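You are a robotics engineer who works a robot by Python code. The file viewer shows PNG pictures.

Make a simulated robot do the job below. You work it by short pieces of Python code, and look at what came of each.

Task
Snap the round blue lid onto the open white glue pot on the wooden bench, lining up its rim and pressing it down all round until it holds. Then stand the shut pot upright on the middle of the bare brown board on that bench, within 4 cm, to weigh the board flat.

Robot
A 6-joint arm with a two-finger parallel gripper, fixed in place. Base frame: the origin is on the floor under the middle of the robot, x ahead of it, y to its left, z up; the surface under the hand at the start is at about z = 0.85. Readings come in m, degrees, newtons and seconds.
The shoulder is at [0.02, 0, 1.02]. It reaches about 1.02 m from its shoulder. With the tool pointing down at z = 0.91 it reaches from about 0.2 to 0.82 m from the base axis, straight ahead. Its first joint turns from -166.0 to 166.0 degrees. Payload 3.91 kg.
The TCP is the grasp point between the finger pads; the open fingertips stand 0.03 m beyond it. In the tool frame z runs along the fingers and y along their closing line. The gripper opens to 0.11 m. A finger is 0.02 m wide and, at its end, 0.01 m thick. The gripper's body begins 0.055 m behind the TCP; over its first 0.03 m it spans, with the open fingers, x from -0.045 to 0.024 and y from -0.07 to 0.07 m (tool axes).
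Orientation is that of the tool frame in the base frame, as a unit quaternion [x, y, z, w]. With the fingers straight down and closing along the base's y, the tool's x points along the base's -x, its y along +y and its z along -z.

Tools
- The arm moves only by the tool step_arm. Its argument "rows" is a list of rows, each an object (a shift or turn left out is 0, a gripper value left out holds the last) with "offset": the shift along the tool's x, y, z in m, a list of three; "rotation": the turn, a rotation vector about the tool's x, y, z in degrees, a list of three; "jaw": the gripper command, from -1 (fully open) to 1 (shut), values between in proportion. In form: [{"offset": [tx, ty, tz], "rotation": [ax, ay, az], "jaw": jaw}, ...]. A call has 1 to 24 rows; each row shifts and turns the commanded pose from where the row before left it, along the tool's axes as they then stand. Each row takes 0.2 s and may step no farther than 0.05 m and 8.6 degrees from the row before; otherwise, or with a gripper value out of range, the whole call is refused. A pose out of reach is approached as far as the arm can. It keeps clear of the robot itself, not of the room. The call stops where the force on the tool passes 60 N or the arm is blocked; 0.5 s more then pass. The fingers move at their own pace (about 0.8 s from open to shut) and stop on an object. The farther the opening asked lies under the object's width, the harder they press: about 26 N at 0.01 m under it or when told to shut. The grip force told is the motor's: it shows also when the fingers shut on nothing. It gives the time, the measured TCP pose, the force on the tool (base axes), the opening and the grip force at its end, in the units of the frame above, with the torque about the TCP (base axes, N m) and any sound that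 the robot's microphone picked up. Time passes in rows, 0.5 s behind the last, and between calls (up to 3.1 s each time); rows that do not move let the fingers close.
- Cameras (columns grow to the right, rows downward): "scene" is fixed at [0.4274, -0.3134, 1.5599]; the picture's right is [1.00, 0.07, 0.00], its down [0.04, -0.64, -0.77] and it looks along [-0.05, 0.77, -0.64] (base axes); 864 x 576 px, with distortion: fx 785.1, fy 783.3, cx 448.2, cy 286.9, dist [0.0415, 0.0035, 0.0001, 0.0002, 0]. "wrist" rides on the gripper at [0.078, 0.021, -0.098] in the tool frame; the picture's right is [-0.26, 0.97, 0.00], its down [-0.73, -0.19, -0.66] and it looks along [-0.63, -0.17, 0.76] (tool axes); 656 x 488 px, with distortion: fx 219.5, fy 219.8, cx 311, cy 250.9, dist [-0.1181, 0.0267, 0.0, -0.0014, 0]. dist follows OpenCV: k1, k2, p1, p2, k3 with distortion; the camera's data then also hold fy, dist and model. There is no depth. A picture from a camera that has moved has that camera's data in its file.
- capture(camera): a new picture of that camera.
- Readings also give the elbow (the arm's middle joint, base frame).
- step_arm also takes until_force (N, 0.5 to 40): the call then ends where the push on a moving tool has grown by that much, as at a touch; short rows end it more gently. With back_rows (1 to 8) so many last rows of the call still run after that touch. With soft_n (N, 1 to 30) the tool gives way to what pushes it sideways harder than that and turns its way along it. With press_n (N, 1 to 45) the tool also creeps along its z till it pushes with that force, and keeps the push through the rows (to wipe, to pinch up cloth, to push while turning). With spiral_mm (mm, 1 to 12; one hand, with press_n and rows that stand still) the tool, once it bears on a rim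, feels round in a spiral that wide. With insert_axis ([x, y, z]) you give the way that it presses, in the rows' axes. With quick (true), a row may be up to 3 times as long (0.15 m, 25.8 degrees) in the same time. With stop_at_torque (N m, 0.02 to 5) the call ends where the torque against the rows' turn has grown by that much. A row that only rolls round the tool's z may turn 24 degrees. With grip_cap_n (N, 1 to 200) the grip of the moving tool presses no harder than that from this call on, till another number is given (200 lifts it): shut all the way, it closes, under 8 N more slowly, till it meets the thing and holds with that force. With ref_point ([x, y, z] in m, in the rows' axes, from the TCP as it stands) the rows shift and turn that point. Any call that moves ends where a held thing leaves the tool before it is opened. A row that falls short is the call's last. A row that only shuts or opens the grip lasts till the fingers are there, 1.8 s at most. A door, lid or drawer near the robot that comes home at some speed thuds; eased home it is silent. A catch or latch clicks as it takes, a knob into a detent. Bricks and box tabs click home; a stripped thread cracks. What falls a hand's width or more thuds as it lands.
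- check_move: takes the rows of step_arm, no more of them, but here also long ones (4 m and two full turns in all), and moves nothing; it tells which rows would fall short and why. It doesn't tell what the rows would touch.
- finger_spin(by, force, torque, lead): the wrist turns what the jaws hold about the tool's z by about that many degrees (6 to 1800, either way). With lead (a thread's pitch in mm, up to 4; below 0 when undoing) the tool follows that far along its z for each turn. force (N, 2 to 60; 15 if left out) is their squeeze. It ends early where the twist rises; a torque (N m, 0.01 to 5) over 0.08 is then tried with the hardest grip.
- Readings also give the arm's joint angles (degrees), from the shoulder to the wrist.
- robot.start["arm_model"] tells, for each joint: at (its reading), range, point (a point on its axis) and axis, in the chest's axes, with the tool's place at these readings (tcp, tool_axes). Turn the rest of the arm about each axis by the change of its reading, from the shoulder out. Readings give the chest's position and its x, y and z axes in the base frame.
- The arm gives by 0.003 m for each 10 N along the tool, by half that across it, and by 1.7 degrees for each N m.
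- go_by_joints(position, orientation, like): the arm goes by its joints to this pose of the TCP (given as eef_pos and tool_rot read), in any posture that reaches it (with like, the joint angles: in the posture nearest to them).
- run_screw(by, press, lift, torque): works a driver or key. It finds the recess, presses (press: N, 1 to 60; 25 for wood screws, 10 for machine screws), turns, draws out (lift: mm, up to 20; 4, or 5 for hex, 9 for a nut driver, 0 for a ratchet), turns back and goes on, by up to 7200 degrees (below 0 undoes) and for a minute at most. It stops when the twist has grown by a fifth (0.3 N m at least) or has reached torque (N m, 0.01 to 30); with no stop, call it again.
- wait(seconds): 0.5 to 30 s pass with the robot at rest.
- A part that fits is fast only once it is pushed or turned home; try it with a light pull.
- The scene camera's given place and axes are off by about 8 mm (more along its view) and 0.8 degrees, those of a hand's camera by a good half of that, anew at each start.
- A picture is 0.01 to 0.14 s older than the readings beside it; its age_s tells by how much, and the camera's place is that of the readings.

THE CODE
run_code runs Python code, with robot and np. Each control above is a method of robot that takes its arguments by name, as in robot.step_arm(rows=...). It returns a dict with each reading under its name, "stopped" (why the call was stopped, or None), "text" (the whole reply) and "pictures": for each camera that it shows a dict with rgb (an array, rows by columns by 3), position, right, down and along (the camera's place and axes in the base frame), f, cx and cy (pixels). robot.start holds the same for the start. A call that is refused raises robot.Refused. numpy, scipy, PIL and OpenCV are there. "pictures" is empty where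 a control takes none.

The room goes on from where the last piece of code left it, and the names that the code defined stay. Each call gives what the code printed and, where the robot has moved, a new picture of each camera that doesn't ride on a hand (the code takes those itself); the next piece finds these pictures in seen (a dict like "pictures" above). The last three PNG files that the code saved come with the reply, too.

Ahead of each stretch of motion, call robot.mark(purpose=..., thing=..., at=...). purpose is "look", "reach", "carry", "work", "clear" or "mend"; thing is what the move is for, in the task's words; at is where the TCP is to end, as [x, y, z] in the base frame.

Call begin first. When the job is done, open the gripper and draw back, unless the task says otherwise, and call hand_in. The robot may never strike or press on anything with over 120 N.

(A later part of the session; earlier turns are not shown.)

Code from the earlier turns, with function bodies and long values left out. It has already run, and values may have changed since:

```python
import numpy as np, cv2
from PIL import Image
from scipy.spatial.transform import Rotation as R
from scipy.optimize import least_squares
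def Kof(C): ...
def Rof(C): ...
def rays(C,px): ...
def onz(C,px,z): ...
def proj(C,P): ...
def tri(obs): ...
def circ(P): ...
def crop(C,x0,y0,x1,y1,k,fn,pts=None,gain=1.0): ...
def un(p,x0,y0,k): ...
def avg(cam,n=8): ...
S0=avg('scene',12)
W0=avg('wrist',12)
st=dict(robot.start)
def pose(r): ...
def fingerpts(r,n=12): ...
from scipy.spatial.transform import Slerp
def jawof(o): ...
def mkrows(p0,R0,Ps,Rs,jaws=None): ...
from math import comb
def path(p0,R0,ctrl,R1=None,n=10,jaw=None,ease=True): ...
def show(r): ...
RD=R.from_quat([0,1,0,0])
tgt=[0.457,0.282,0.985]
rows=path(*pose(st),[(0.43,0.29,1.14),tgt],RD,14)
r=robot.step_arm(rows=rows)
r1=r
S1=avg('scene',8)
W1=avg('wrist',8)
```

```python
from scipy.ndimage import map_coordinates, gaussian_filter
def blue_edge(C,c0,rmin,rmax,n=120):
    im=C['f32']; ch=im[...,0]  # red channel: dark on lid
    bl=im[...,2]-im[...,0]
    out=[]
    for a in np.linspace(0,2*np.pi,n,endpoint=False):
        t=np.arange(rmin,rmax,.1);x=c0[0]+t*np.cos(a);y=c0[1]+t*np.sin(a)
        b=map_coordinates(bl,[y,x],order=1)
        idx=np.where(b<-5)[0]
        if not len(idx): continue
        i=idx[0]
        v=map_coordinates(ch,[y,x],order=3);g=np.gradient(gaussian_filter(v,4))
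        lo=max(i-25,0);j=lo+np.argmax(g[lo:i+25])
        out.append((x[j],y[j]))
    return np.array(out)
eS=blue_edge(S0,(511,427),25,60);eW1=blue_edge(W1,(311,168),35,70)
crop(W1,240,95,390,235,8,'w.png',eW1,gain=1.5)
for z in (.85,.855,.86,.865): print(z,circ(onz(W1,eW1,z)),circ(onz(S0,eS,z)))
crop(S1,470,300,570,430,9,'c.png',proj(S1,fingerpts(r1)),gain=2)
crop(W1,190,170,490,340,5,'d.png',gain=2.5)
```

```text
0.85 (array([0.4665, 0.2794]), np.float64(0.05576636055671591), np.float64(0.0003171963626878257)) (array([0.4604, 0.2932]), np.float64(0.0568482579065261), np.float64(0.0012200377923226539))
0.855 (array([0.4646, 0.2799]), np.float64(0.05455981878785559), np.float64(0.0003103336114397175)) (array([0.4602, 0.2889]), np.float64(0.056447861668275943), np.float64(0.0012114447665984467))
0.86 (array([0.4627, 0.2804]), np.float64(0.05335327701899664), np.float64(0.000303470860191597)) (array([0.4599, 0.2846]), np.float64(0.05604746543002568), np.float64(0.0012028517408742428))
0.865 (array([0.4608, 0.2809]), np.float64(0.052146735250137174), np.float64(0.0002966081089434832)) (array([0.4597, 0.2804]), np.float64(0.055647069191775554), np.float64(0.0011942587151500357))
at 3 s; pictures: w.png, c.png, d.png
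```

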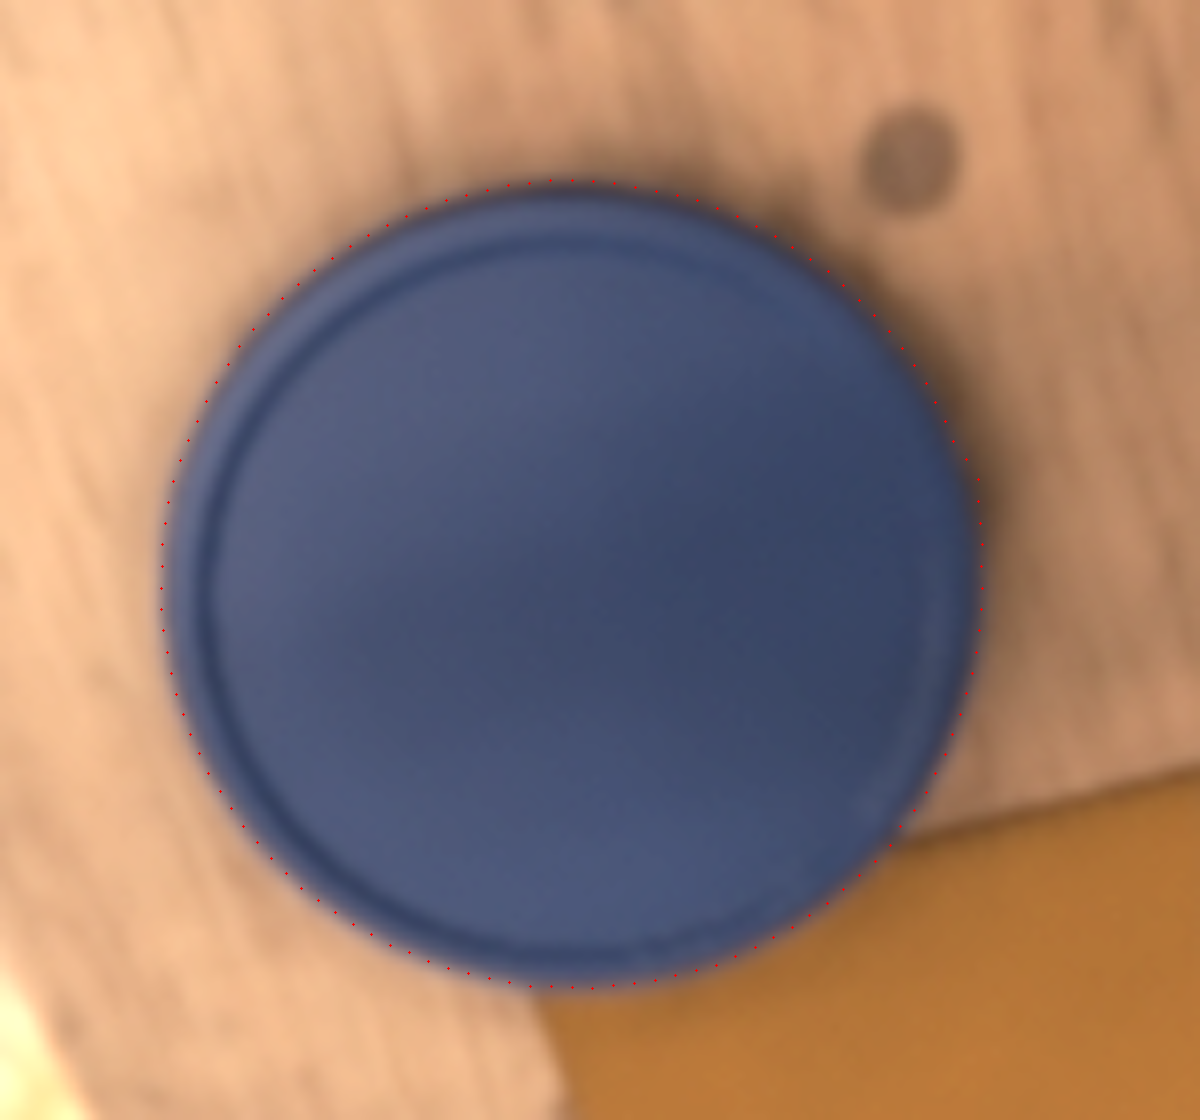

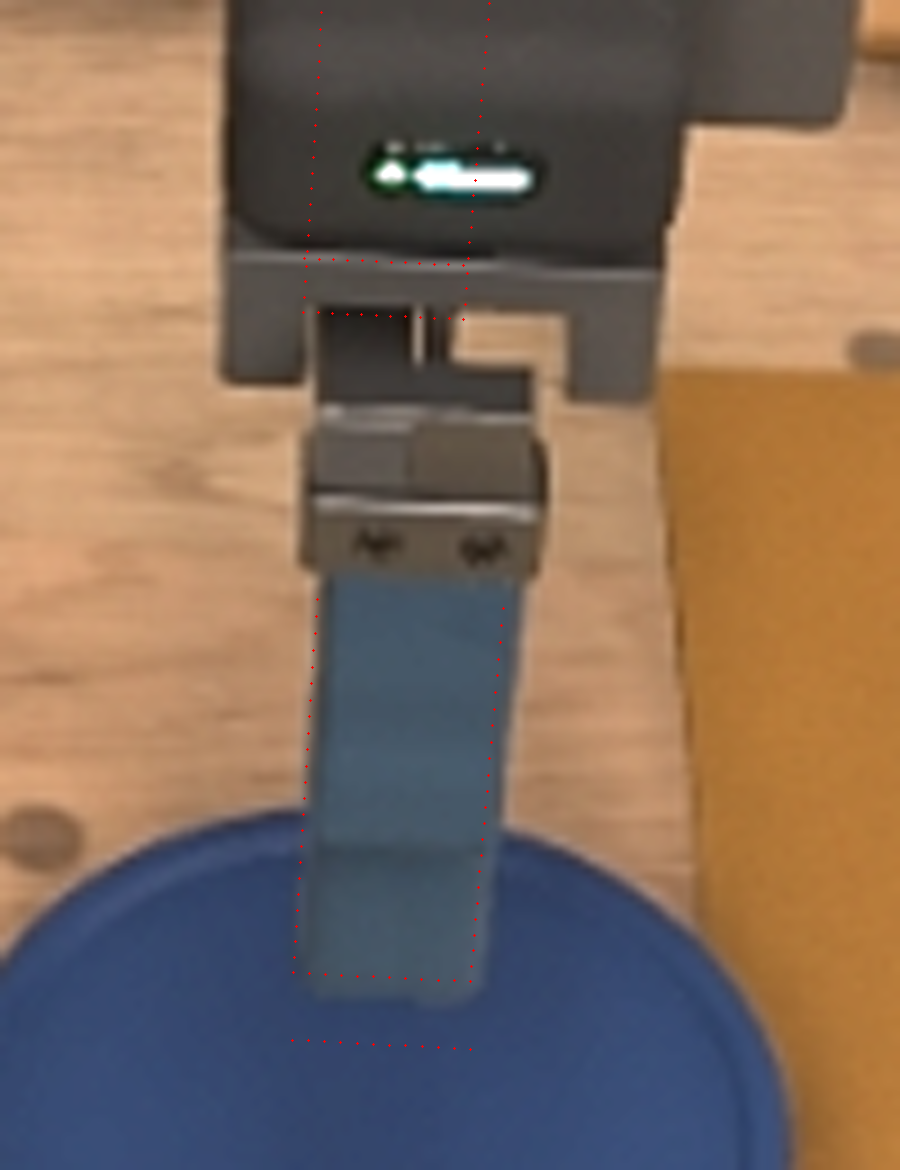

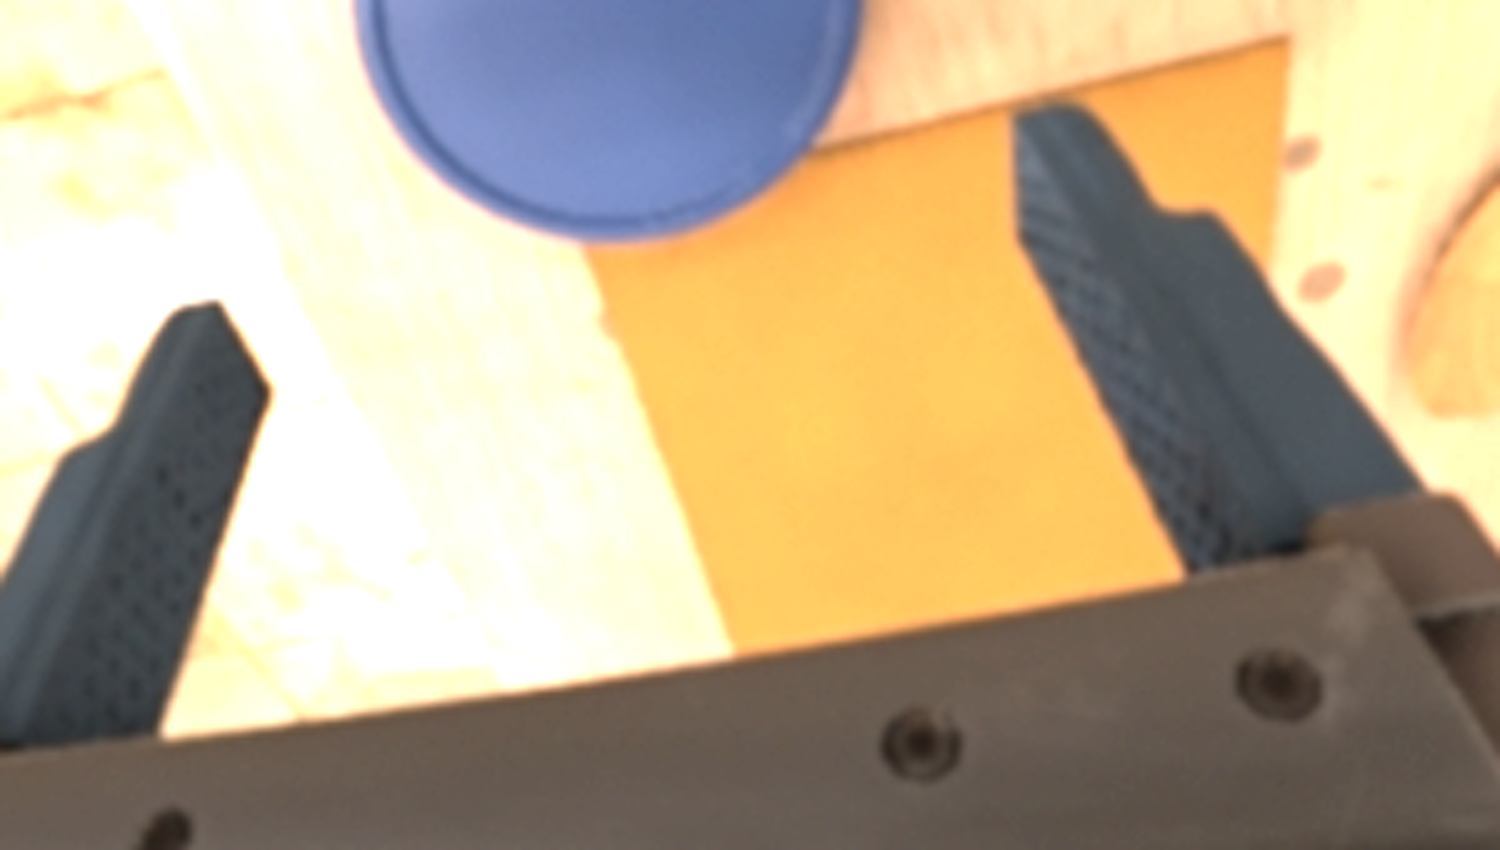

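```python
def ortho(C,x0,x1,y0,y1,res,z):
    xs=np.arange(x0,x1,res);ys=np.arange(y1,y0,-res);X,Y=np.meshgrid(xs,ys)
    P=np.c_[X.ravel(),Y.ravel(),np.full(X.size,z)]
    uv=fproj(C,P).astype(np.float32)
    return cv2.remap(C['f32'],uv[:,0].reshape(X.shape),uv[:,1].reshape(X.shape),cv2.INTER_CUBIC)
def fproj(C,P):
    P=np.atleast_2d(P);Q=(P-np.array(C['position']))@Rof(C)
    zz=np.where(Q[:,2]>1e-3,Q[:,2],1e-3);x=Q[:,0]/zz;y=Q[:,1]/zz;k1,k2,p1,p2,k3=C['dist'];r2=x*x+y*y
    f=1+k1*r2+k2*r2*r2
    return np.clip(np.c_[C['f']*(x*f+2*p1*x*y+p2*(r2+2*x*x))+C['cx'],C['fy']*(y*f+p1*(r2+2*y*y)+2*p2*x*y)+C['cy']],-1e4,1e4)
for nm,C in (('c',S0),('d',W0),('w',W1)):
    o=ortho(C,-.05,.8,.15,.75,.0006,.85);Image.fromarray(np.clip(o*(1.6 if nm=='c' else 1.2),0,255).astype(np.uint8)).save(nm+'.png')
```

```text
at 3 s; pictures: c.png, d.png, w.png
```

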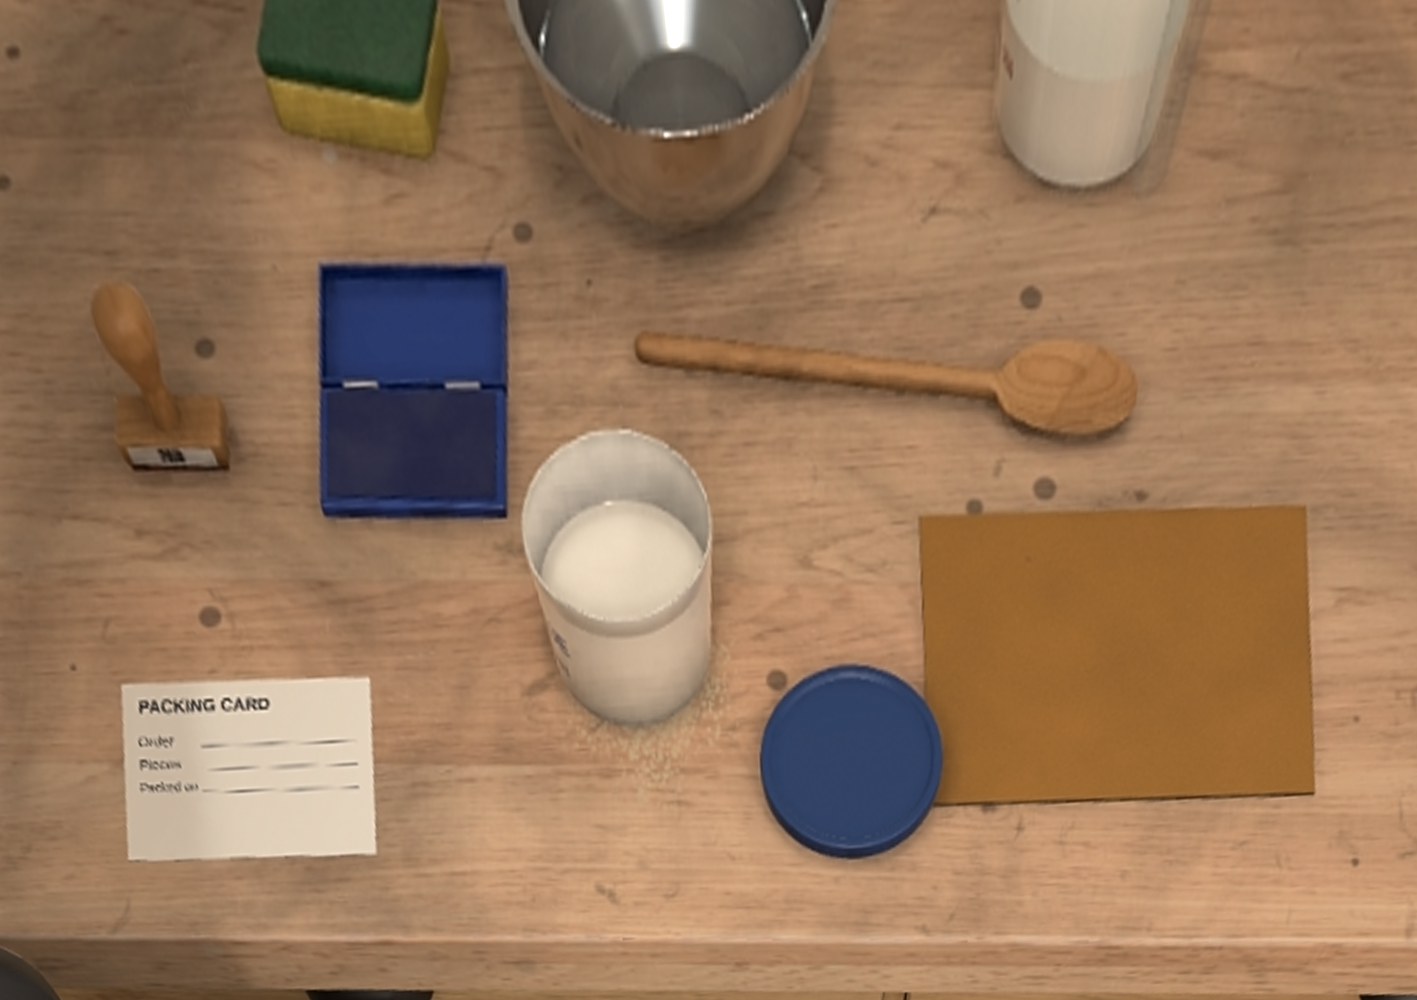

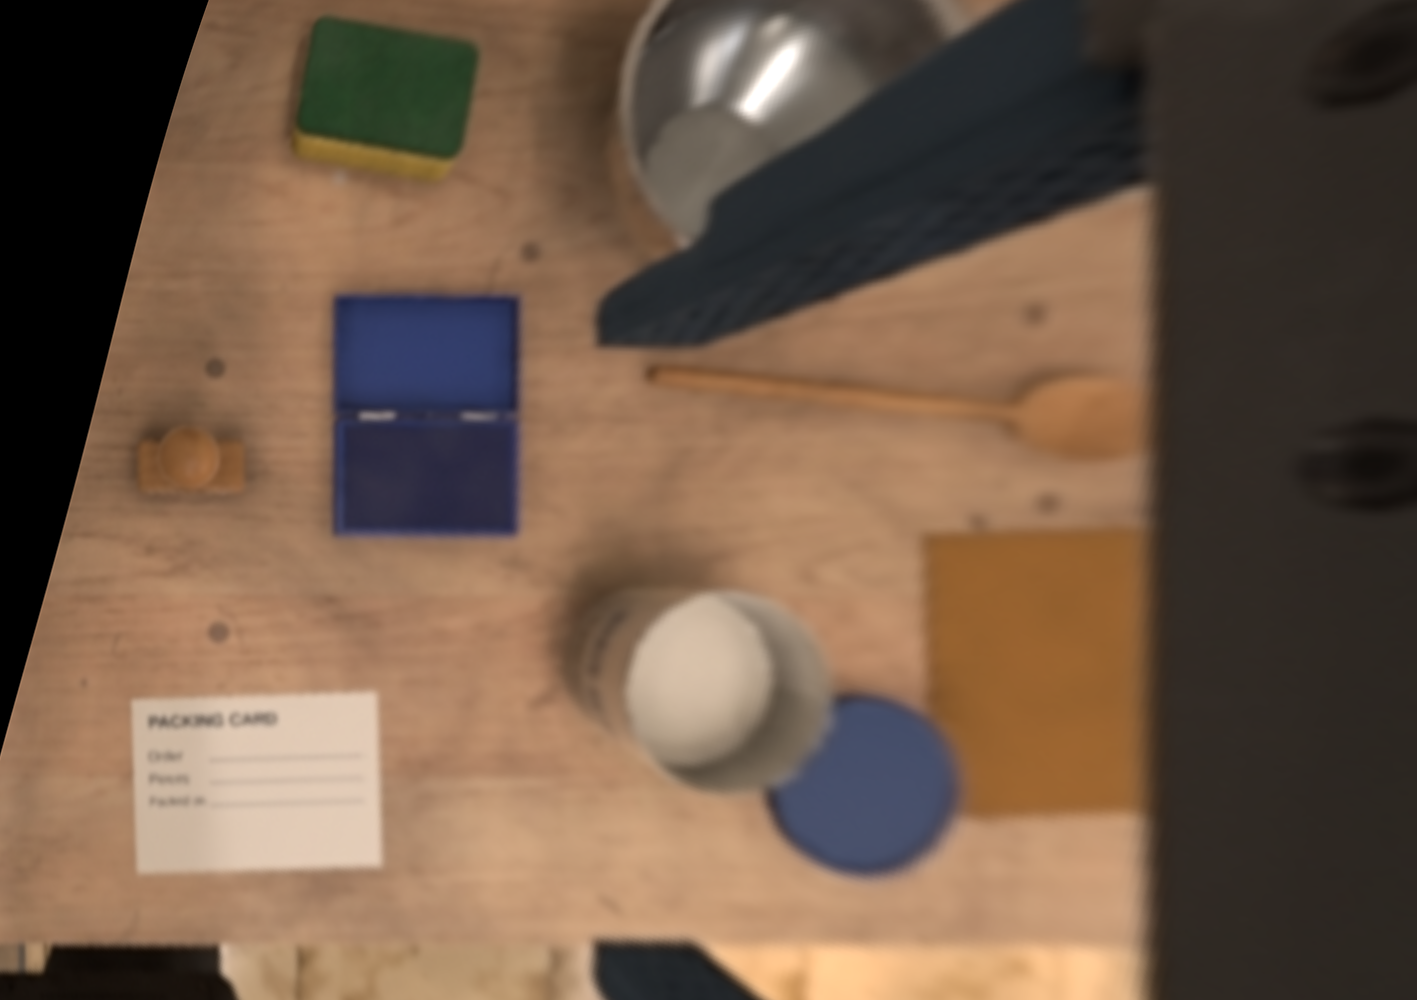

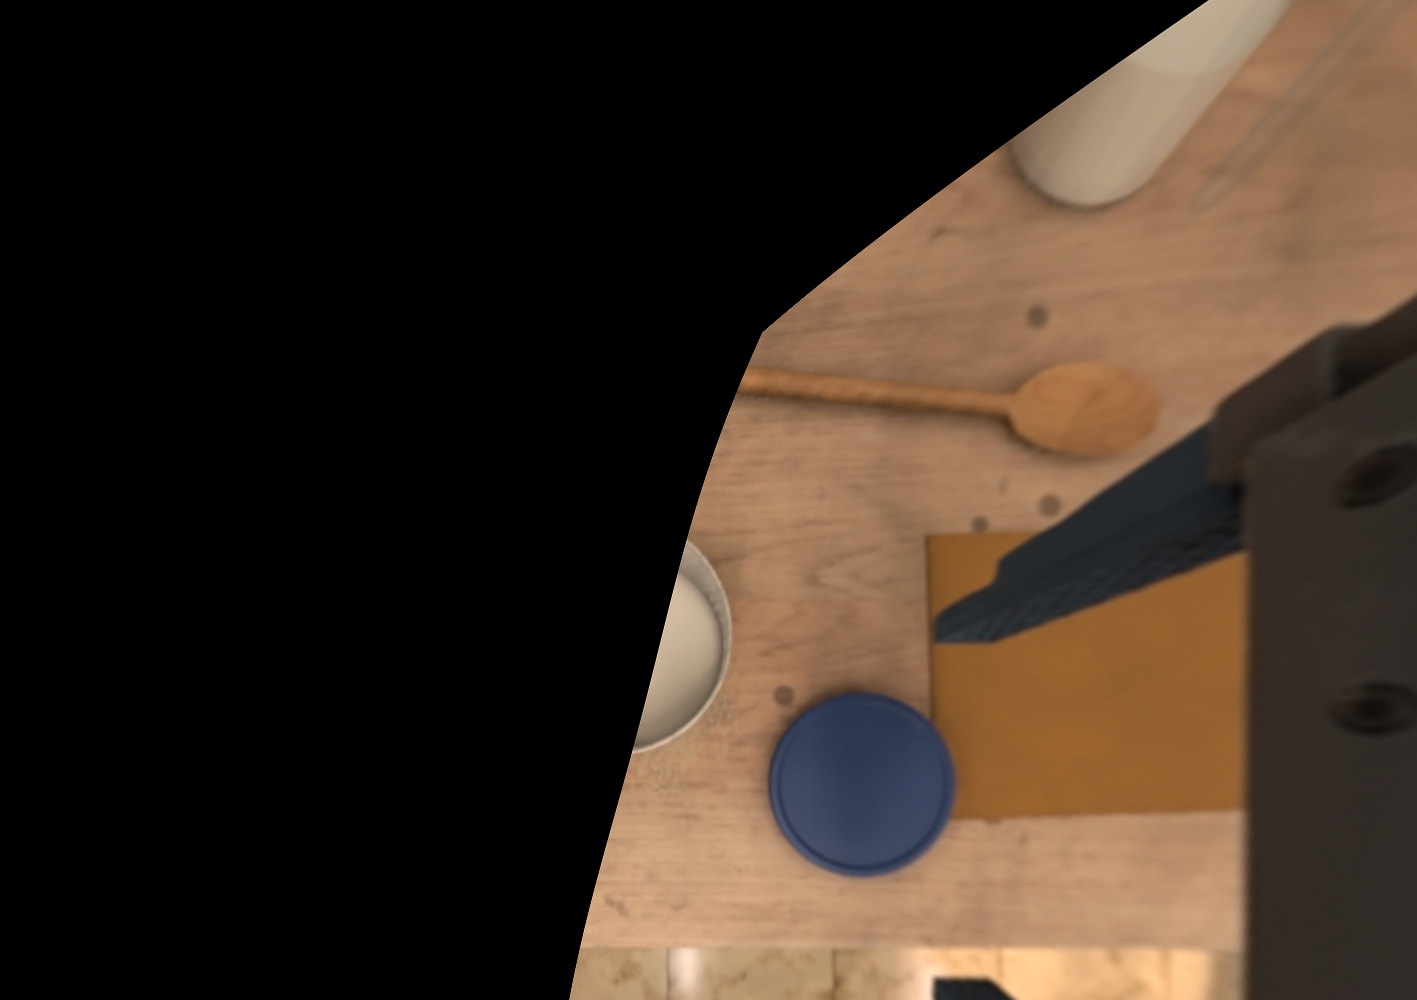

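```python
def o2w(p): return np.array([-.05+p[0]*.0006,.75-p[1]*.0006,.85])
def knot(C,P,rad=.011):
    P=np.array(P,float)
    for _ in range(4):
        res=.0003;o=ortho(C,P[0]-rad,P[0]+rad,P[1]-rad,P[1]+rad,res,P[2])[...,0]
        yy,xx=np.mgrid[:o.shape[0],:o.shape[1]];X=-rad+xx*res;Y=rad-yy*res;rr=np.hypot(X,Y)
        bg=np.median(o[(rr>rad*.8)&(rr<rad)]);mn=o[rr<rad*.6].min()
        wt=np.clip((bg-o)/(bg-mn)-.35,0,.4)*(rr<rad*.8)
        P[0]+=(wt*X).sum()/wt.sum();P[1]+=(wt*Y).sum()/wt.sum()
    return fproj(C,P)[0]
cams={'S':S0,'W0':W0,'W1':W1}
kn={'a':{'S':(205,348),'W0':(215,368)},'b':{'S':(210,617),'W0':(218,632)},'c':{'S':(523,232),'W0':(531,252)},
'd':{'S':(1031,297),'W0':(1035,314),'W1':(1037,316)},'e':{'S':(1045,488),'W0':(1047,503),'W1':(1050,505)},'f':{'S':(777,679),'W1':(783,695)}}
obs=[]
for k,d in kn.items():
    for c,p in d.items():
        px=knot(cams[c],o2w(p));obs.append((k,c,px,.25)); print(k,c,px,px-fproj(cams[c],o2w(p))[0])
man={'g':{'S':(975,507),'W0':(978,522),'W1':(980,524)},'h':{'S':(930,211),'W1':(937,234)},'i':{'S':(605,892),'W0':(611,904),'W1':(614,905)},
'j':{'S':(122,685),'W0':(132,699)},'k':{'S':(370,677),'W0':(377,691)},'l':{'S':(376,853),'W0':(382,866)},'m':{'S':(128,860),'W0':(137,873)},'n':{'S':(73,667),'W0':(84,682)},'o':{'S':(998,468),'W1':(1003,485)}}
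for k,d in man.items():
    for c,p in d.items(): obs.append((k,c,fproj(cams[c],o2w(p))[0],1.2 if k in 'hi' else .6))
def adj(C,d):
    D=dict(C);M=Rof(C);M2=M@R.from_rotvec(d[3:6]).as_matrix()
    D['position']=np.array(C['position'])+M@d[:3];D['right'],D['down'],D['along']=M2.T;return D
def tp(r,p): a,b=pose(r); return a+b.apply(p)
# tool-fixed points: (camera, reading, tool point, pixel, sigma)
o_=.0549
tf=[('W1',r1,(.01,-o_,.03),un((219,299),190,170,5),1.),('W1',r1,(-.01,-o_,.03),un((273,390),190,170,5),1.),
    ('W1',r1,(.01,o_,.03),un((1012,112),190,170,5),1.),('W1',r1,(-.01,o_,.03),un((1017,238),190,170,5),1.),
    ('S',st,(.01,o_,.03),un((593,503),170,60,8),1.),('S',st,(-.01,o_,.03),un((732,510),170,60,8),1.),
    ('S',st,(0,-o_-.009,.029),un((415,965),170,60,8),1.2),('S',r1,(0,-o_-.009,.029),un((394,1003),470,300,9),1.2)]
def BA(obs,tf,cams,extra=None,ne=0,e0=[]):
    names=sorted({o[0] for o in obs});x0=[0.]*12+[.85]
    for n in names:
        o=[o for o in obs if o[0]==n][0];x0+=list(onz(cams[o[1]],o[2],.85)[0,:2])
    x0+=list(e0)
    def cs(x): return {k:adj(C,x[:6] if k[0]=='S' else x[6:12]) for k,C in cams.items()}
    def f(x):
        cc=cs(x);res=[x[:3]/[.006,.006,.01],x[3:6]/np.radians(.6),x[6:9]/.004,x[9:12]/np.radians(.4)]
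        for n,c,px,sg in obs:
            i=13+2*names.index(n);res.append((fproj(cc[c],np.r_[x[i:i+2],x[12]])[0]-px)/sg)
        for c,r,p,px,sg in tf: res.append((fproj(cc[c],tp(r,p))[0]-px)/sg)
        if extra: res.append(extra(cc,x[12],x[len(x)-ne:]))
        return np.concatenate(res)
    s=least_squares(f,x0,x_scale=.001,loss='soft_l1');sd=np.sqrt(np.diag(np.linalg.inv(s.jac.T@s.jac)))
    return s,sd,cs(s.x)
s_,sd,cc=BA(obs,tf,cams)
print(s_.x[:13],sd[:13]);print(np.round(s_.fun,1))
for dz in (0,.004,.008,.01): z=s_.x[12]+dz;print(z,circ(onz(cc['W1'],eW1,z)),np.ptp(onz(cc['S'],eS,z)[:,0]),circ(onz(cc['S'],eS,z))[0])
```

```text
a S [239.8327 278.5242] [-0.3135 -0.1818]
a W0 [374.4743  59.2735] [ 0.3434 -0.5292]
b S [208.0055 358.1671] [-0.1622 -0.1403]
b W0 [274.0871  90.9911] [ 0.0285 -0.0125]
c S [379.0378 254.6811] [-0.0968 -0.0256]
c W0 [419.9094 168.1768] [ 0.0916 -0.0572]
d S [586.6124 279.639 ] [-0.2547  0.1412]
d W0 [401.2316 274.9807] [ 0.1712 -0.176 ]
d W1 [538.6236 204.1458] [ 0.1085 -0.2165]
e S [599.2503 334.5   ] [-0.1994  0.2154]
e W0 [361.2455 284.2376] [-0.2143  0.1472]
e W1 [453.6948 226.1037] [-0.3046 -0.0142]
f S [474.6324 393.3997] [0.5105 0.9713]
f W1 [352.3159 116.2007] [-1.1606  1.6423]
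[-0.0058  0.0011 -0.0048 -0.0053  0.0049 -0.0035  0.0005 -0.0027 -0.0038
  0.0002 -0.0012 -0.0029  0.8484] [0.0026 0.0023 0.0013 0.0024 0.0028 0.0013 0.0008 0.0006 0.0009 0.0017
 0.0021 0.0024 0.001 ]
[-1.   0.2 -0.5 -0.5  0.5 -0.3  0.1 -0.7 -0.9  0.  -0.2 -0.4 -0.2 -0.
  0.1  0.1 -0.1 -0.4 -0.2  0.3  0.3  0.2 -0.  -0.4 -0.1 -0.4 -0.3  0.7
 -0.  -0.1  0.   0.4  0.5  0.2  0.1 -0.1  0.3  0.5  0.2 -0.3 -0.2  0.1
  0.1  0.1  0.   0.2  0.1  0.5  0.1  0.1  0.4  0.2 -0.1 -0.2  0.  -0.2
  0.3 -0.3 -0.5 -0.1  0.1 -0.1 -0.2 -0.1  0.   0.2  0.2 -0.2  0.2  0.2
  0.  -0.3  0.4 -0.  -0.3 -0.2 -0.2 -0.1 -0.   0.2  1.5 -1.4  2.7  0.9
 -1.1  0.2 -1.1  0.6 -1.3  0.4 -1.   0.2 -0.3 -1.  -0.4 -2.3]
0.8484066302762407 (array([0.4631, 0.2803]), np.float64(0.05639939213293268), np.float64(0.0003149257763128904)) 0.1097708214524532 [0.4603 0.2858]
0.8524066302762408 (array([0.4616, 0.2807]), np.float64(0.05543427263849668), np.float64(0.00030953669330106983)) 0.10915566307048802 [0.4601 0.2824]
0.8564066302762408 (array([0.4601, 0.2811]), np.float64(0.054469153144059715), np.float64(0.0003041476102892529)) 0.10854050468852289 [0.4599 0.279 ]
0.8584066302762408 (array([0.4593, 0.2813]), np.float64(0.05398659339684068), np.float64(0.00030145306878334217)) 0.10823292549754021 [0.4598 0.2774]
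at 3 s; pictures: none, as the robot has not moved
```

```python
cmdP=np.array([0.457,0.282,0.985]);cmdR=RD
def go(ctrl,R1=None,n=8,jaw=None,ease=True,pre=[],post=[],**kw):
    global cmdP,cmdR,r
    R1=R1 if R1 is not None else cmdR
    r=robot.step_arm(rows=pre+path(cmdP,cmdR,ctrl,R1,n,jaw,ease)+post,**kw)
    cmdP=np.array(ctrl[-1],float);cmdR=R1
    print(r['text']);print('cmd',cmdP,'err',np.array(r['eef_pos'])-cmdP,'stopped',r['stopped'])
    if r['stopped']: cmdP,cmdR=pose(r)
    return r
RT=R.from_euler('x',-3,degrees=True)*RD   # +y finger lower
tgt=[0.460,0.2835,0.901]
print(np.array(tgt)+RT.apply([(0,.055,.03),(0,-.055,.03)]))
robot.mark(purpose='reach',thing='round blue lid',at=tgt)
r2=go([tgt],RT,7)
S2=avg('scene',8); W2=avg('wrist',10)
print(W2['position'],pose(r2)[1].inv().apply(W2['position']-pose(r2)[0]))
crop(W2,190,110,460,320,5,'w.png',gain=1.6)
crop(S2,450,378,575,488,8,'c.png',gain=2.0)
```

```text
[[0.46   0.3369 0.8682]
 [0.46   0.227  0.8739]]
time: 5.1
eef_pos: [0.4603, 0.2833, 0.8992]
tool_rot: [0.0, 1.0, -0.026, 0.0]
contact_force: [0.3, -0.9, 0.3]
moment: [-0.01, 0.0, -0.04]
opening: 0.1098
grasp_force: 0.0
joint angles: [-33.8, 37.3, 0.0, 90.3, -3.1, 54.0, 35.6]
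elbow: [0.2141, 0.1282, 1.3719]
joints allow a turn about the tool's z of: [130.0, -200.0]
chest position: [0.0003, -0.0001, 1.0197]
chest axes: [[1.0, 0.0, 0.0], [0.0, 1.0, 0.0], [0.0, 0.0, 1.0]]
cmd [0.46   0.2835 0.901 ] err [ 0.0003 -0.0002 -0.0018] stopped None
[0.3824 0.3098 0.9955] [ 0.0779  0.0215 -0.0975]
at 5 s; pictures: scene, w.png, c.png
```

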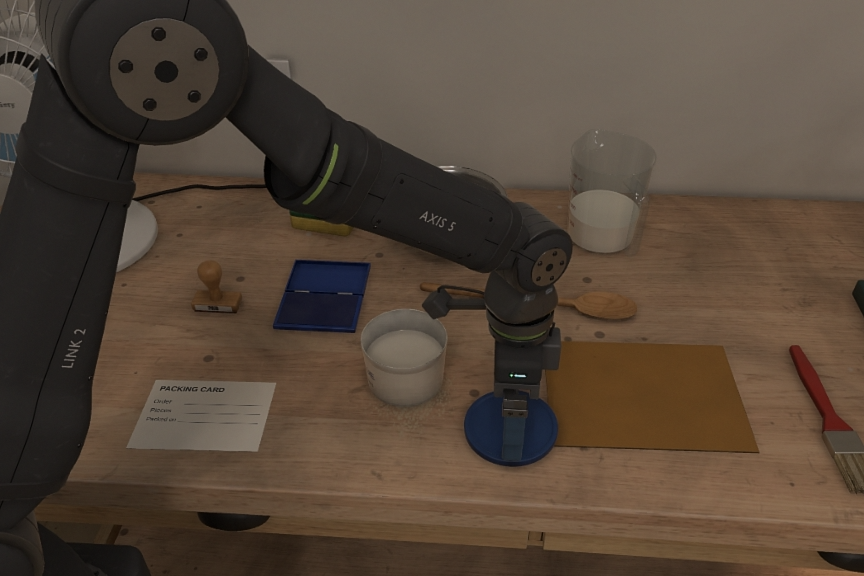

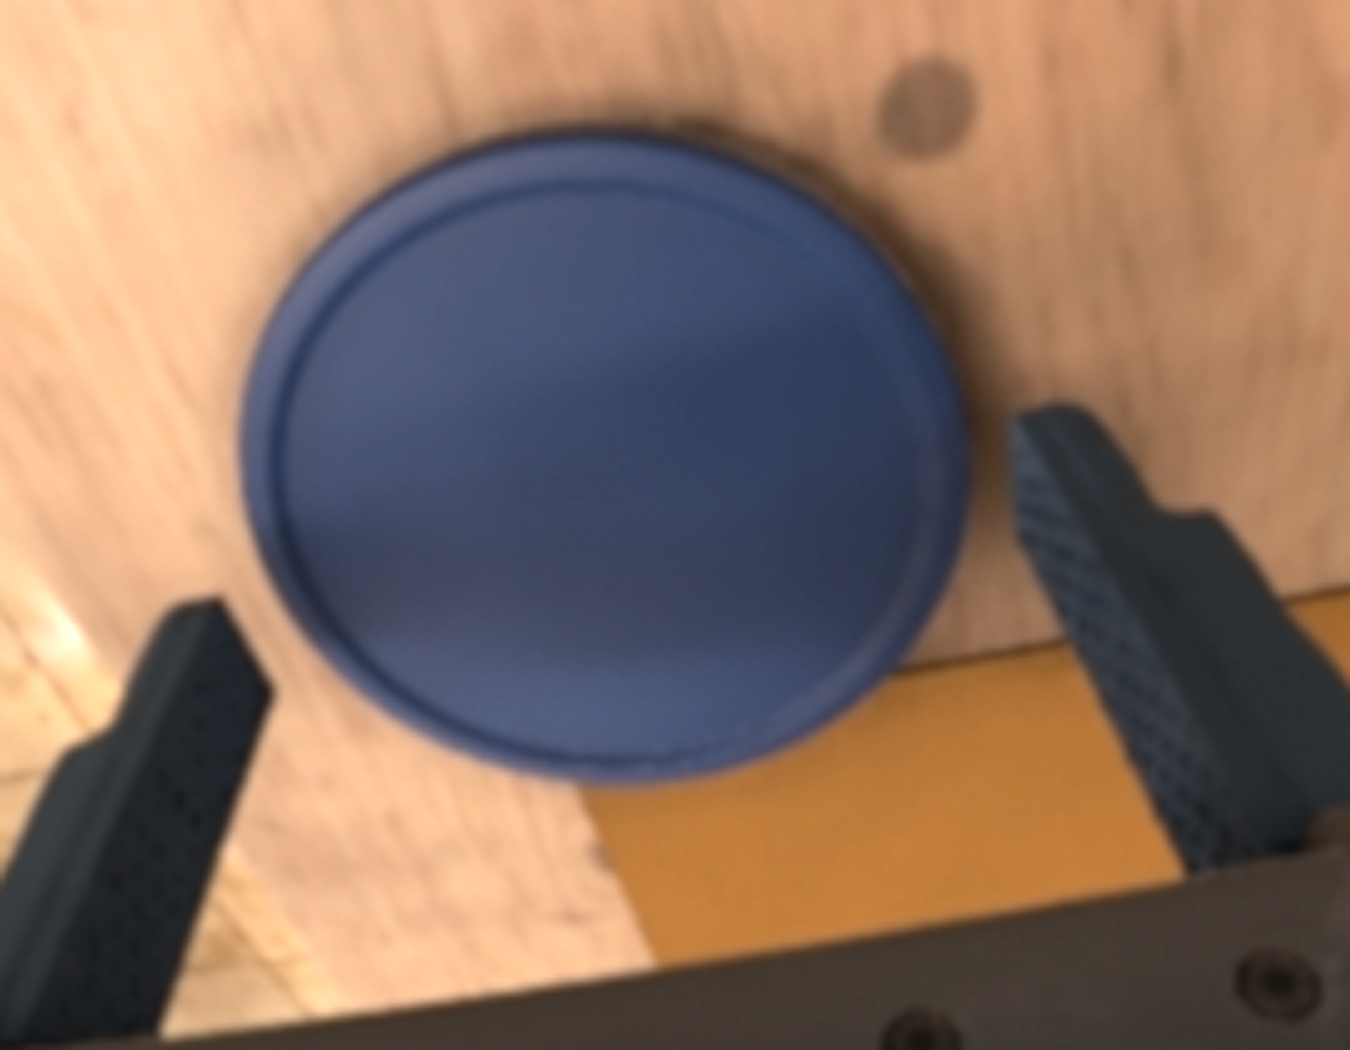

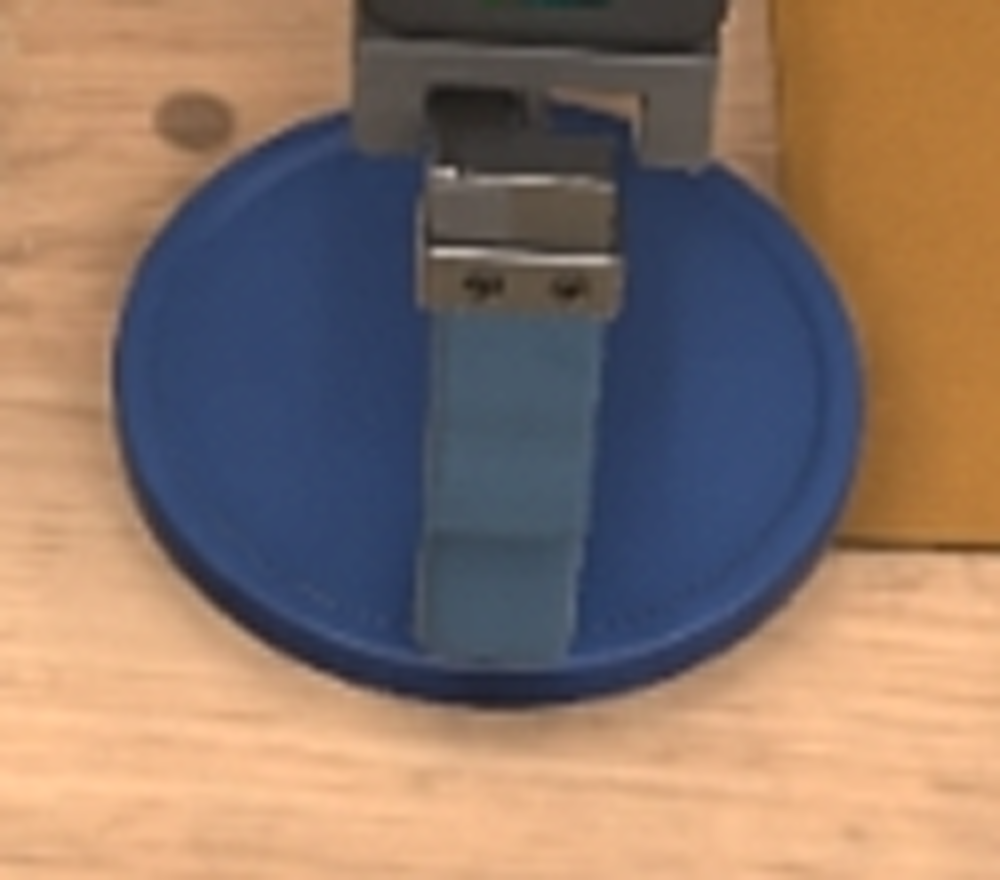

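```python
def blue_edge2(C,c0,rmin,rmax,n=120):
    im=C['f32'];bl=(im[...,2]-im[...,0]);out=[]
    for a in np.linspace(0,2*np.pi,n,endpoint=False):
        t=np.arange(rmin,rmax,.1);x=c0[0]+t*np.cos(a);y=c0[1]+t*np.sin(a)
        b=map_coordinates(bl,[y,x],order=1);idx=np.where(b<-5)[0]
        if not len(idx) or idx[0]<35 or idx[0]>len(t)-40: continue
        i=idx[0];v=map_coordinates(bl,[y,x],order=3);g=-np.gradient(gaussian_filter(v,6));j=i-25+np.argmax(g[i-25:i+25]);out.append((x[j],y[j]))
    return np.array(out)
eW2=blue_edge2(W2,(311,201),50,90);eW1=blue_edge2(W1,(311,168),35,70)
def line_edge(C,a,b,n=8,hw=4):
    a=np.array(a);b=np.array(b);d=(b-a)/np.linalg.norm(b-a);nn=np.array([-d[1],d[0]]);out=[]
    for u in np.linspace(.2,.8,n):
        t=np.arange(-hw,hw,.05);P=a+(b-a)*u+t[:,None]*nn
        v=map_coordinates(C['f32'][...,0],[P[:,1],P[:,0]],order=3);g=np.abs(np.gradient(gaussian_filter(v,12)));out.append(P[np.argmax(g)])
    return np.array(out)
U=lambda p:un(p,190,170,5)
fe=[(line_edge(W1,U((219,299)),U((273,390))),-1,'tip'),(line_edge(W1,U((273,390)),U((160,735))),-1,'side'),
    (line_edge(W1,U((1012,112)),U((1017,238))),1,'tip'),(line_edge(W1,U((1017,238)),U((1185,570))),1,'side')]
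def hough(C):  # pot rim ridge in W1
    out=[]
    pts=np.array([(583,10),(600,45),(630,85),(670,117),(710,131),(750,134),(790,127),(830,110),(870,78),(900,45),(922,12)])/2
    return pts
obs=[o for o in obs if o[0]!='f']
obs+=[('f','S',un((243,152),450,378,10),.25),('f','W1',un((908,160),240,95,8),.25),('f','W2',un((926,109),190,110,5),.25)]
cams['W2']=W2
o=ortho(adj(W2,s_.x[6:12]),-.05,.8,.15,.75,.0006,.8484);Image.fromarray(np.clip(o*1.2,0,255).astype(np.uint8)).save('d.png')
names=sorted({o[0] for o in obs})
for k in 'de':
    i=13+2*names.index(k);P=np.r_[s_.x[i:i+2],s_.x[12]];print(k,P,fproj(adj(W2,s_.x[6:12]),P))
crop(W2,190,110,460,320,5,'w.png',np.vstack([eW2]+[f[0] for f in fe]),gain=1.4)
for C,rr in ((W0,st),(W1,r1),(W2,r2)):
    p,q=pose(rr);print(q.inv().apply(C['position']-p),(q.inv()*R.from_matrix(Rof(C))).as_rotvec(degrees=True))
```

```text
d [0.5685 0.5637 0.8484] [[633.9688 251.1977]]
e [0.577  0.4492 0.8484] [[496.4655 274.7979]]
[ 0.078   0.0224 -0.0972] [-28.5095 -37.3219  99.9185]
[ 0.0785  0.0196 -0.0974] [-28.7603 -37.2843  99.9029]
[ 0.0779  0.0215 -0.0975] [-28.7202 -37.3547  99.9579]
at 5 s; pictures: d.png, w.png
```

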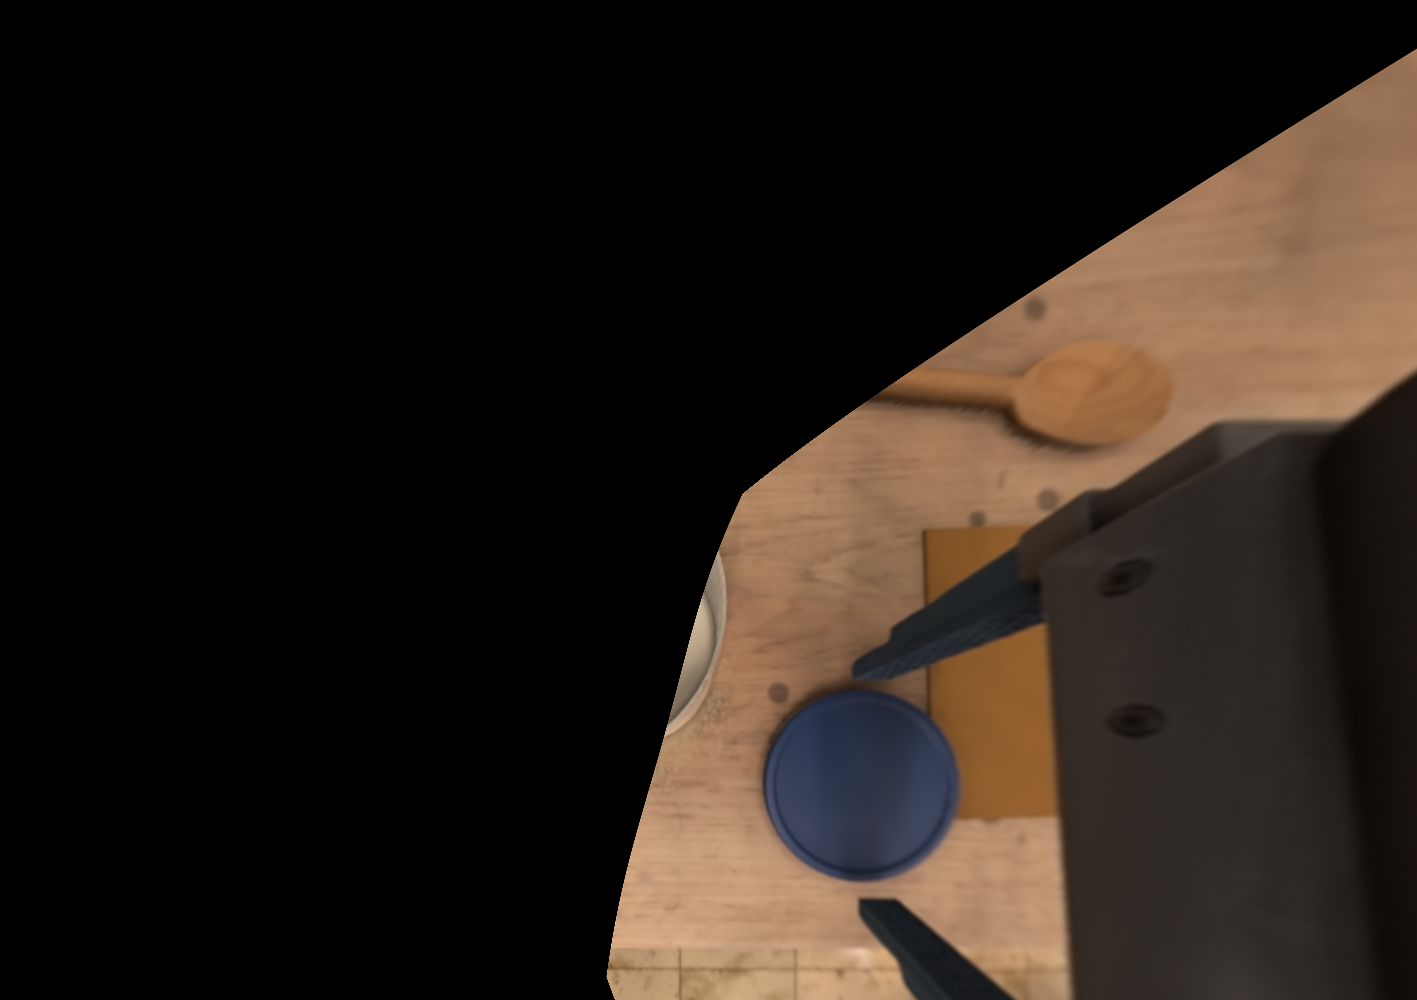

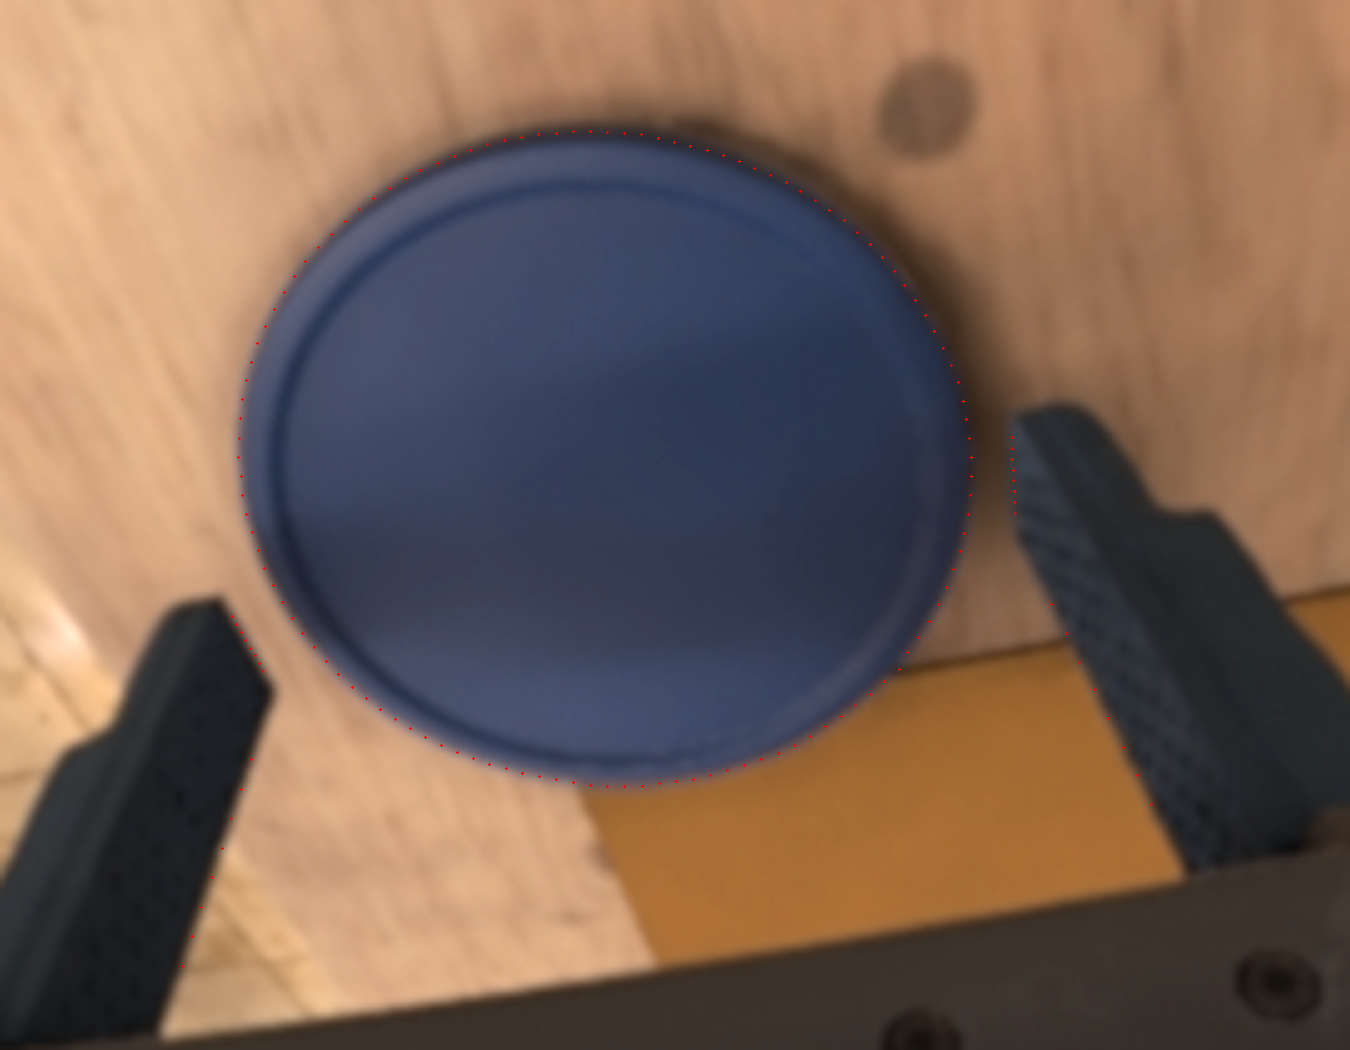

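```python
W2a=adj(W2,s_.x[6:12])
def o2(p,z=.8484): q=o2w(p);q[2]=z;return q
for k,p,sg in (('d',(1035,308),.5),('e',(1048,499),.5),('g',(978,519),.5),('o',(1001,480),1.)):
    obs.append((k,'W2',fproj(W2a,o2(p))[0],sg))
mp0=np.array([.0781,.0212,-.0975]);mR0=R.from_rotvec([-28.68,-37.32,99.93],degrees=True)
def wcam(C,p,q,m):
    D=dict(C);D['position']=p+q.apply(mp0+m[:3]);D['right'],D['down'],D['along']=(q*mR0*R.from_rotvec(m[3:])).as_matrix().T;return D
def ridge(C,pts,cen,hw=2.5):
    out=[]
    for p in pts:
        d=p-cen;d/=np.linalg.norm(d);t=np.arange(-hw,hw,.05);P=p+t[:,None]*d
        v=map_coordinates(C['f32'][...,2],[P[:,1],P[:,0]],order=3,mode='nearest');g=-np.gradient(gaussian_filter(v,8));out.append(P[np.argmax(g)])
    return np.array(out)
pW1=ridge(W1,hough(W1),np.array([377.,-30]))
a=np.radians(np.arange(-10,191,8));pS=ridge(S0,fproj(S0,np.c_[.3306+.0517*np.cos(a),.3604+.0517*np.sin(a),.92+0*a]),np.array([404.,339]))
crop(W1,280,0,480,80,6,'d.png',pW1);crop(S0,350,300,460,415,8,'c.png',pS,gain=1.5)
views={'W0':(W0,st),'W1':(W1,r1),'W2':(W2,r2)}
def prior_pose(C,rr):
    p,q=pose(rr);q2=R.from_matrix(Rof(C))*mR0.inv();qm=R.concatenate([q,q2]).mean()
    return (p+C['position']-qm.apply(mp0))/2,qm
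def cyl_res(C,e,c,rad,zt,h,tilt=0):
    ds=[]
    for dz in (0,h/2,h):
        P=onz(C,e,zt-dz);d=rays(C,e);P=P+d*((tilt*(P[:,0]-c[0]))/d[:,2])[:,None]
        ds.append(np.linalg.norm(P[:,:2]-c,axis=1)-rad)
    return np.min(ds,axis=0)
def BA2():
    names=sorted({o[0] for o in obs});vk=list(views);pp={k:prior_pose(*views[k]) for k in vk}
    x0=[0.]*12+[.849]+[.46,.281,.054,.857,0.]+[.33,.355,.0515,.92]+[0.]+[0.]*(6*len(vk));b=len(x0)
    for n in names:
        o=[o for o in obs if o[0]==n][0];x0+=list(onz(cams[o[1]],o[2],.85)[0,:2])
    def cs(x):
        cc={'S':adj(S0,x[:6])};tt={}
        for i,k in enumerate(vk):
            d=x[23+6*i:29+6*i];tt[k]=(pp[k][0]+d[:3],pp[k][1]*R.from_rotvec(d[3:]));cc[k]=wcam(views[k][0],*tt[k],x[6:12])
        return cc,tt
    def f(x):
        cc,tt=cs(x);res=[x[:3]/[.006,.006,.01],x[3:6]/np.radians(.6),x[6:9]/.004,x[9:12]/np.radians(.4),x[23:b]/np.tile([.0005]*3+[.0015]*3,len(vk)),[x[17]/.02,x[22]/.0002]]
        for n,c,px,sg in obs:
            i=b+2*names.index(n);res.append((fproj(cc[c],np.r_[x[i:i+2],x[12]])[0]-px)/sg)
        for c,rr,p,px,sg in tf[4:6]: res.append((fproj(cc['S'],tt['W0'][0]+tt['W0'][1].apply(p))[0]-px)/sg)
        T=wcam(W1,np.zeros(3),R.identity(),x[6:12])
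        for e,sgn,kind in fe:
            if kind=='tip': res.append((onz(T,e,.03)[:,1]-sgn*(o_+x[22]))/.0004)
            else:
                d=rays(T,e);P=T['position']+d*((sgn*o_-T['position'][1])/d[:,1])[:,None];res.append((P[:,0]+.01)/.003)
        for c,rr,p,px,sg in tf[:4]: res.append((fproj(T,np.array(p))[0]-px)/2)
        for k,e,sg in (('S',eS,.001),('W1',eW1,.001),('W2',eW2,.0007)): res.append(cyl_res(cc[k],e,x[13:15],x[15],x[16],.006,x[17])/sg)
        for k,e,sg in (('S',pS,.0008),('W1',pW1,.0005)): res.append(cyl_res(cc[k],e,x[18:20],x[20],x[21],0.)/sg)
        return np.concatenate(res)
    s=least_squares(f,x0,x_scale=.001,loss='soft_l1');sd=np.sqrt(np.diag(np.linalg.inv(s.jac.T@s.jac)))
    return s,sd,*cs(s.x)
s2,sd2,cc,tt=BA2()
X=s2.x
for nm,sl in (('scene',slice(0,6)),('mount',slice(6,12)),('table',slice(12,13)),('lid',slice(13,18)),('pot',slice(18,22)),('open',slice(22,23)),('views',slice(23,41))): print(nm,X[sl],sd2[sl])
print('rms',np.sqrt(np.mean(s2.fun**2)),np.abs(s2.fun).max())
p,q=tt['W2'];print(p,p+q.apply([(0,o_,.03),(0,-o_,.03)]))
```

```text
scene [ 0.0007 -0.0003 -0.0045 -0.01   -0.0002 -0.0052] [0.0027 0.0024 0.0024 0.0024 0.0028 0.002 ]
mount [ 0.0027  0.0011  0.001   0.0003 -0.005  -0.0076] [0.0006 0.0004 0.0006 0.0025 0.0024 0.0028]
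table [0.8458] [0.001]
lid [0.4623 0.2791 0.0543 0.8549 0.0105] [0.0009 0.0005 0.0002 0.0009 0.004 ]
pot [0.332  0.3499 0.0512 0.9177] [0.0008 0.0007 0.0003 0.0013]
open [0.0001] [0.0002]
views [ 0.0001 -0.     -0.0007 -0.0003 -0.0003 -0.0006  0.0003 -0.0002  0.0011
  0.0013  0.0001  0.0001 -0.0006  0.0002 -0.0001  0.0003  0.0001  0.0005] [0.0005 0.0005 0.0009 0.0015 0.0014 0.0014 0.0005 0.0004 0.0006 0.0017
 0.0014 0.0012 0.0006 0.0004 0.0005 0.0013 0.0015 0.0012]
rms 0.4226426773732053 2.4406020357776015
[0.4598 0.2836 0.8992] [[0.4599 0.3369 0.8664]
 [0.4598 0.2272 0.8721]]
at 5 s; pictures: d.png, c.png
```

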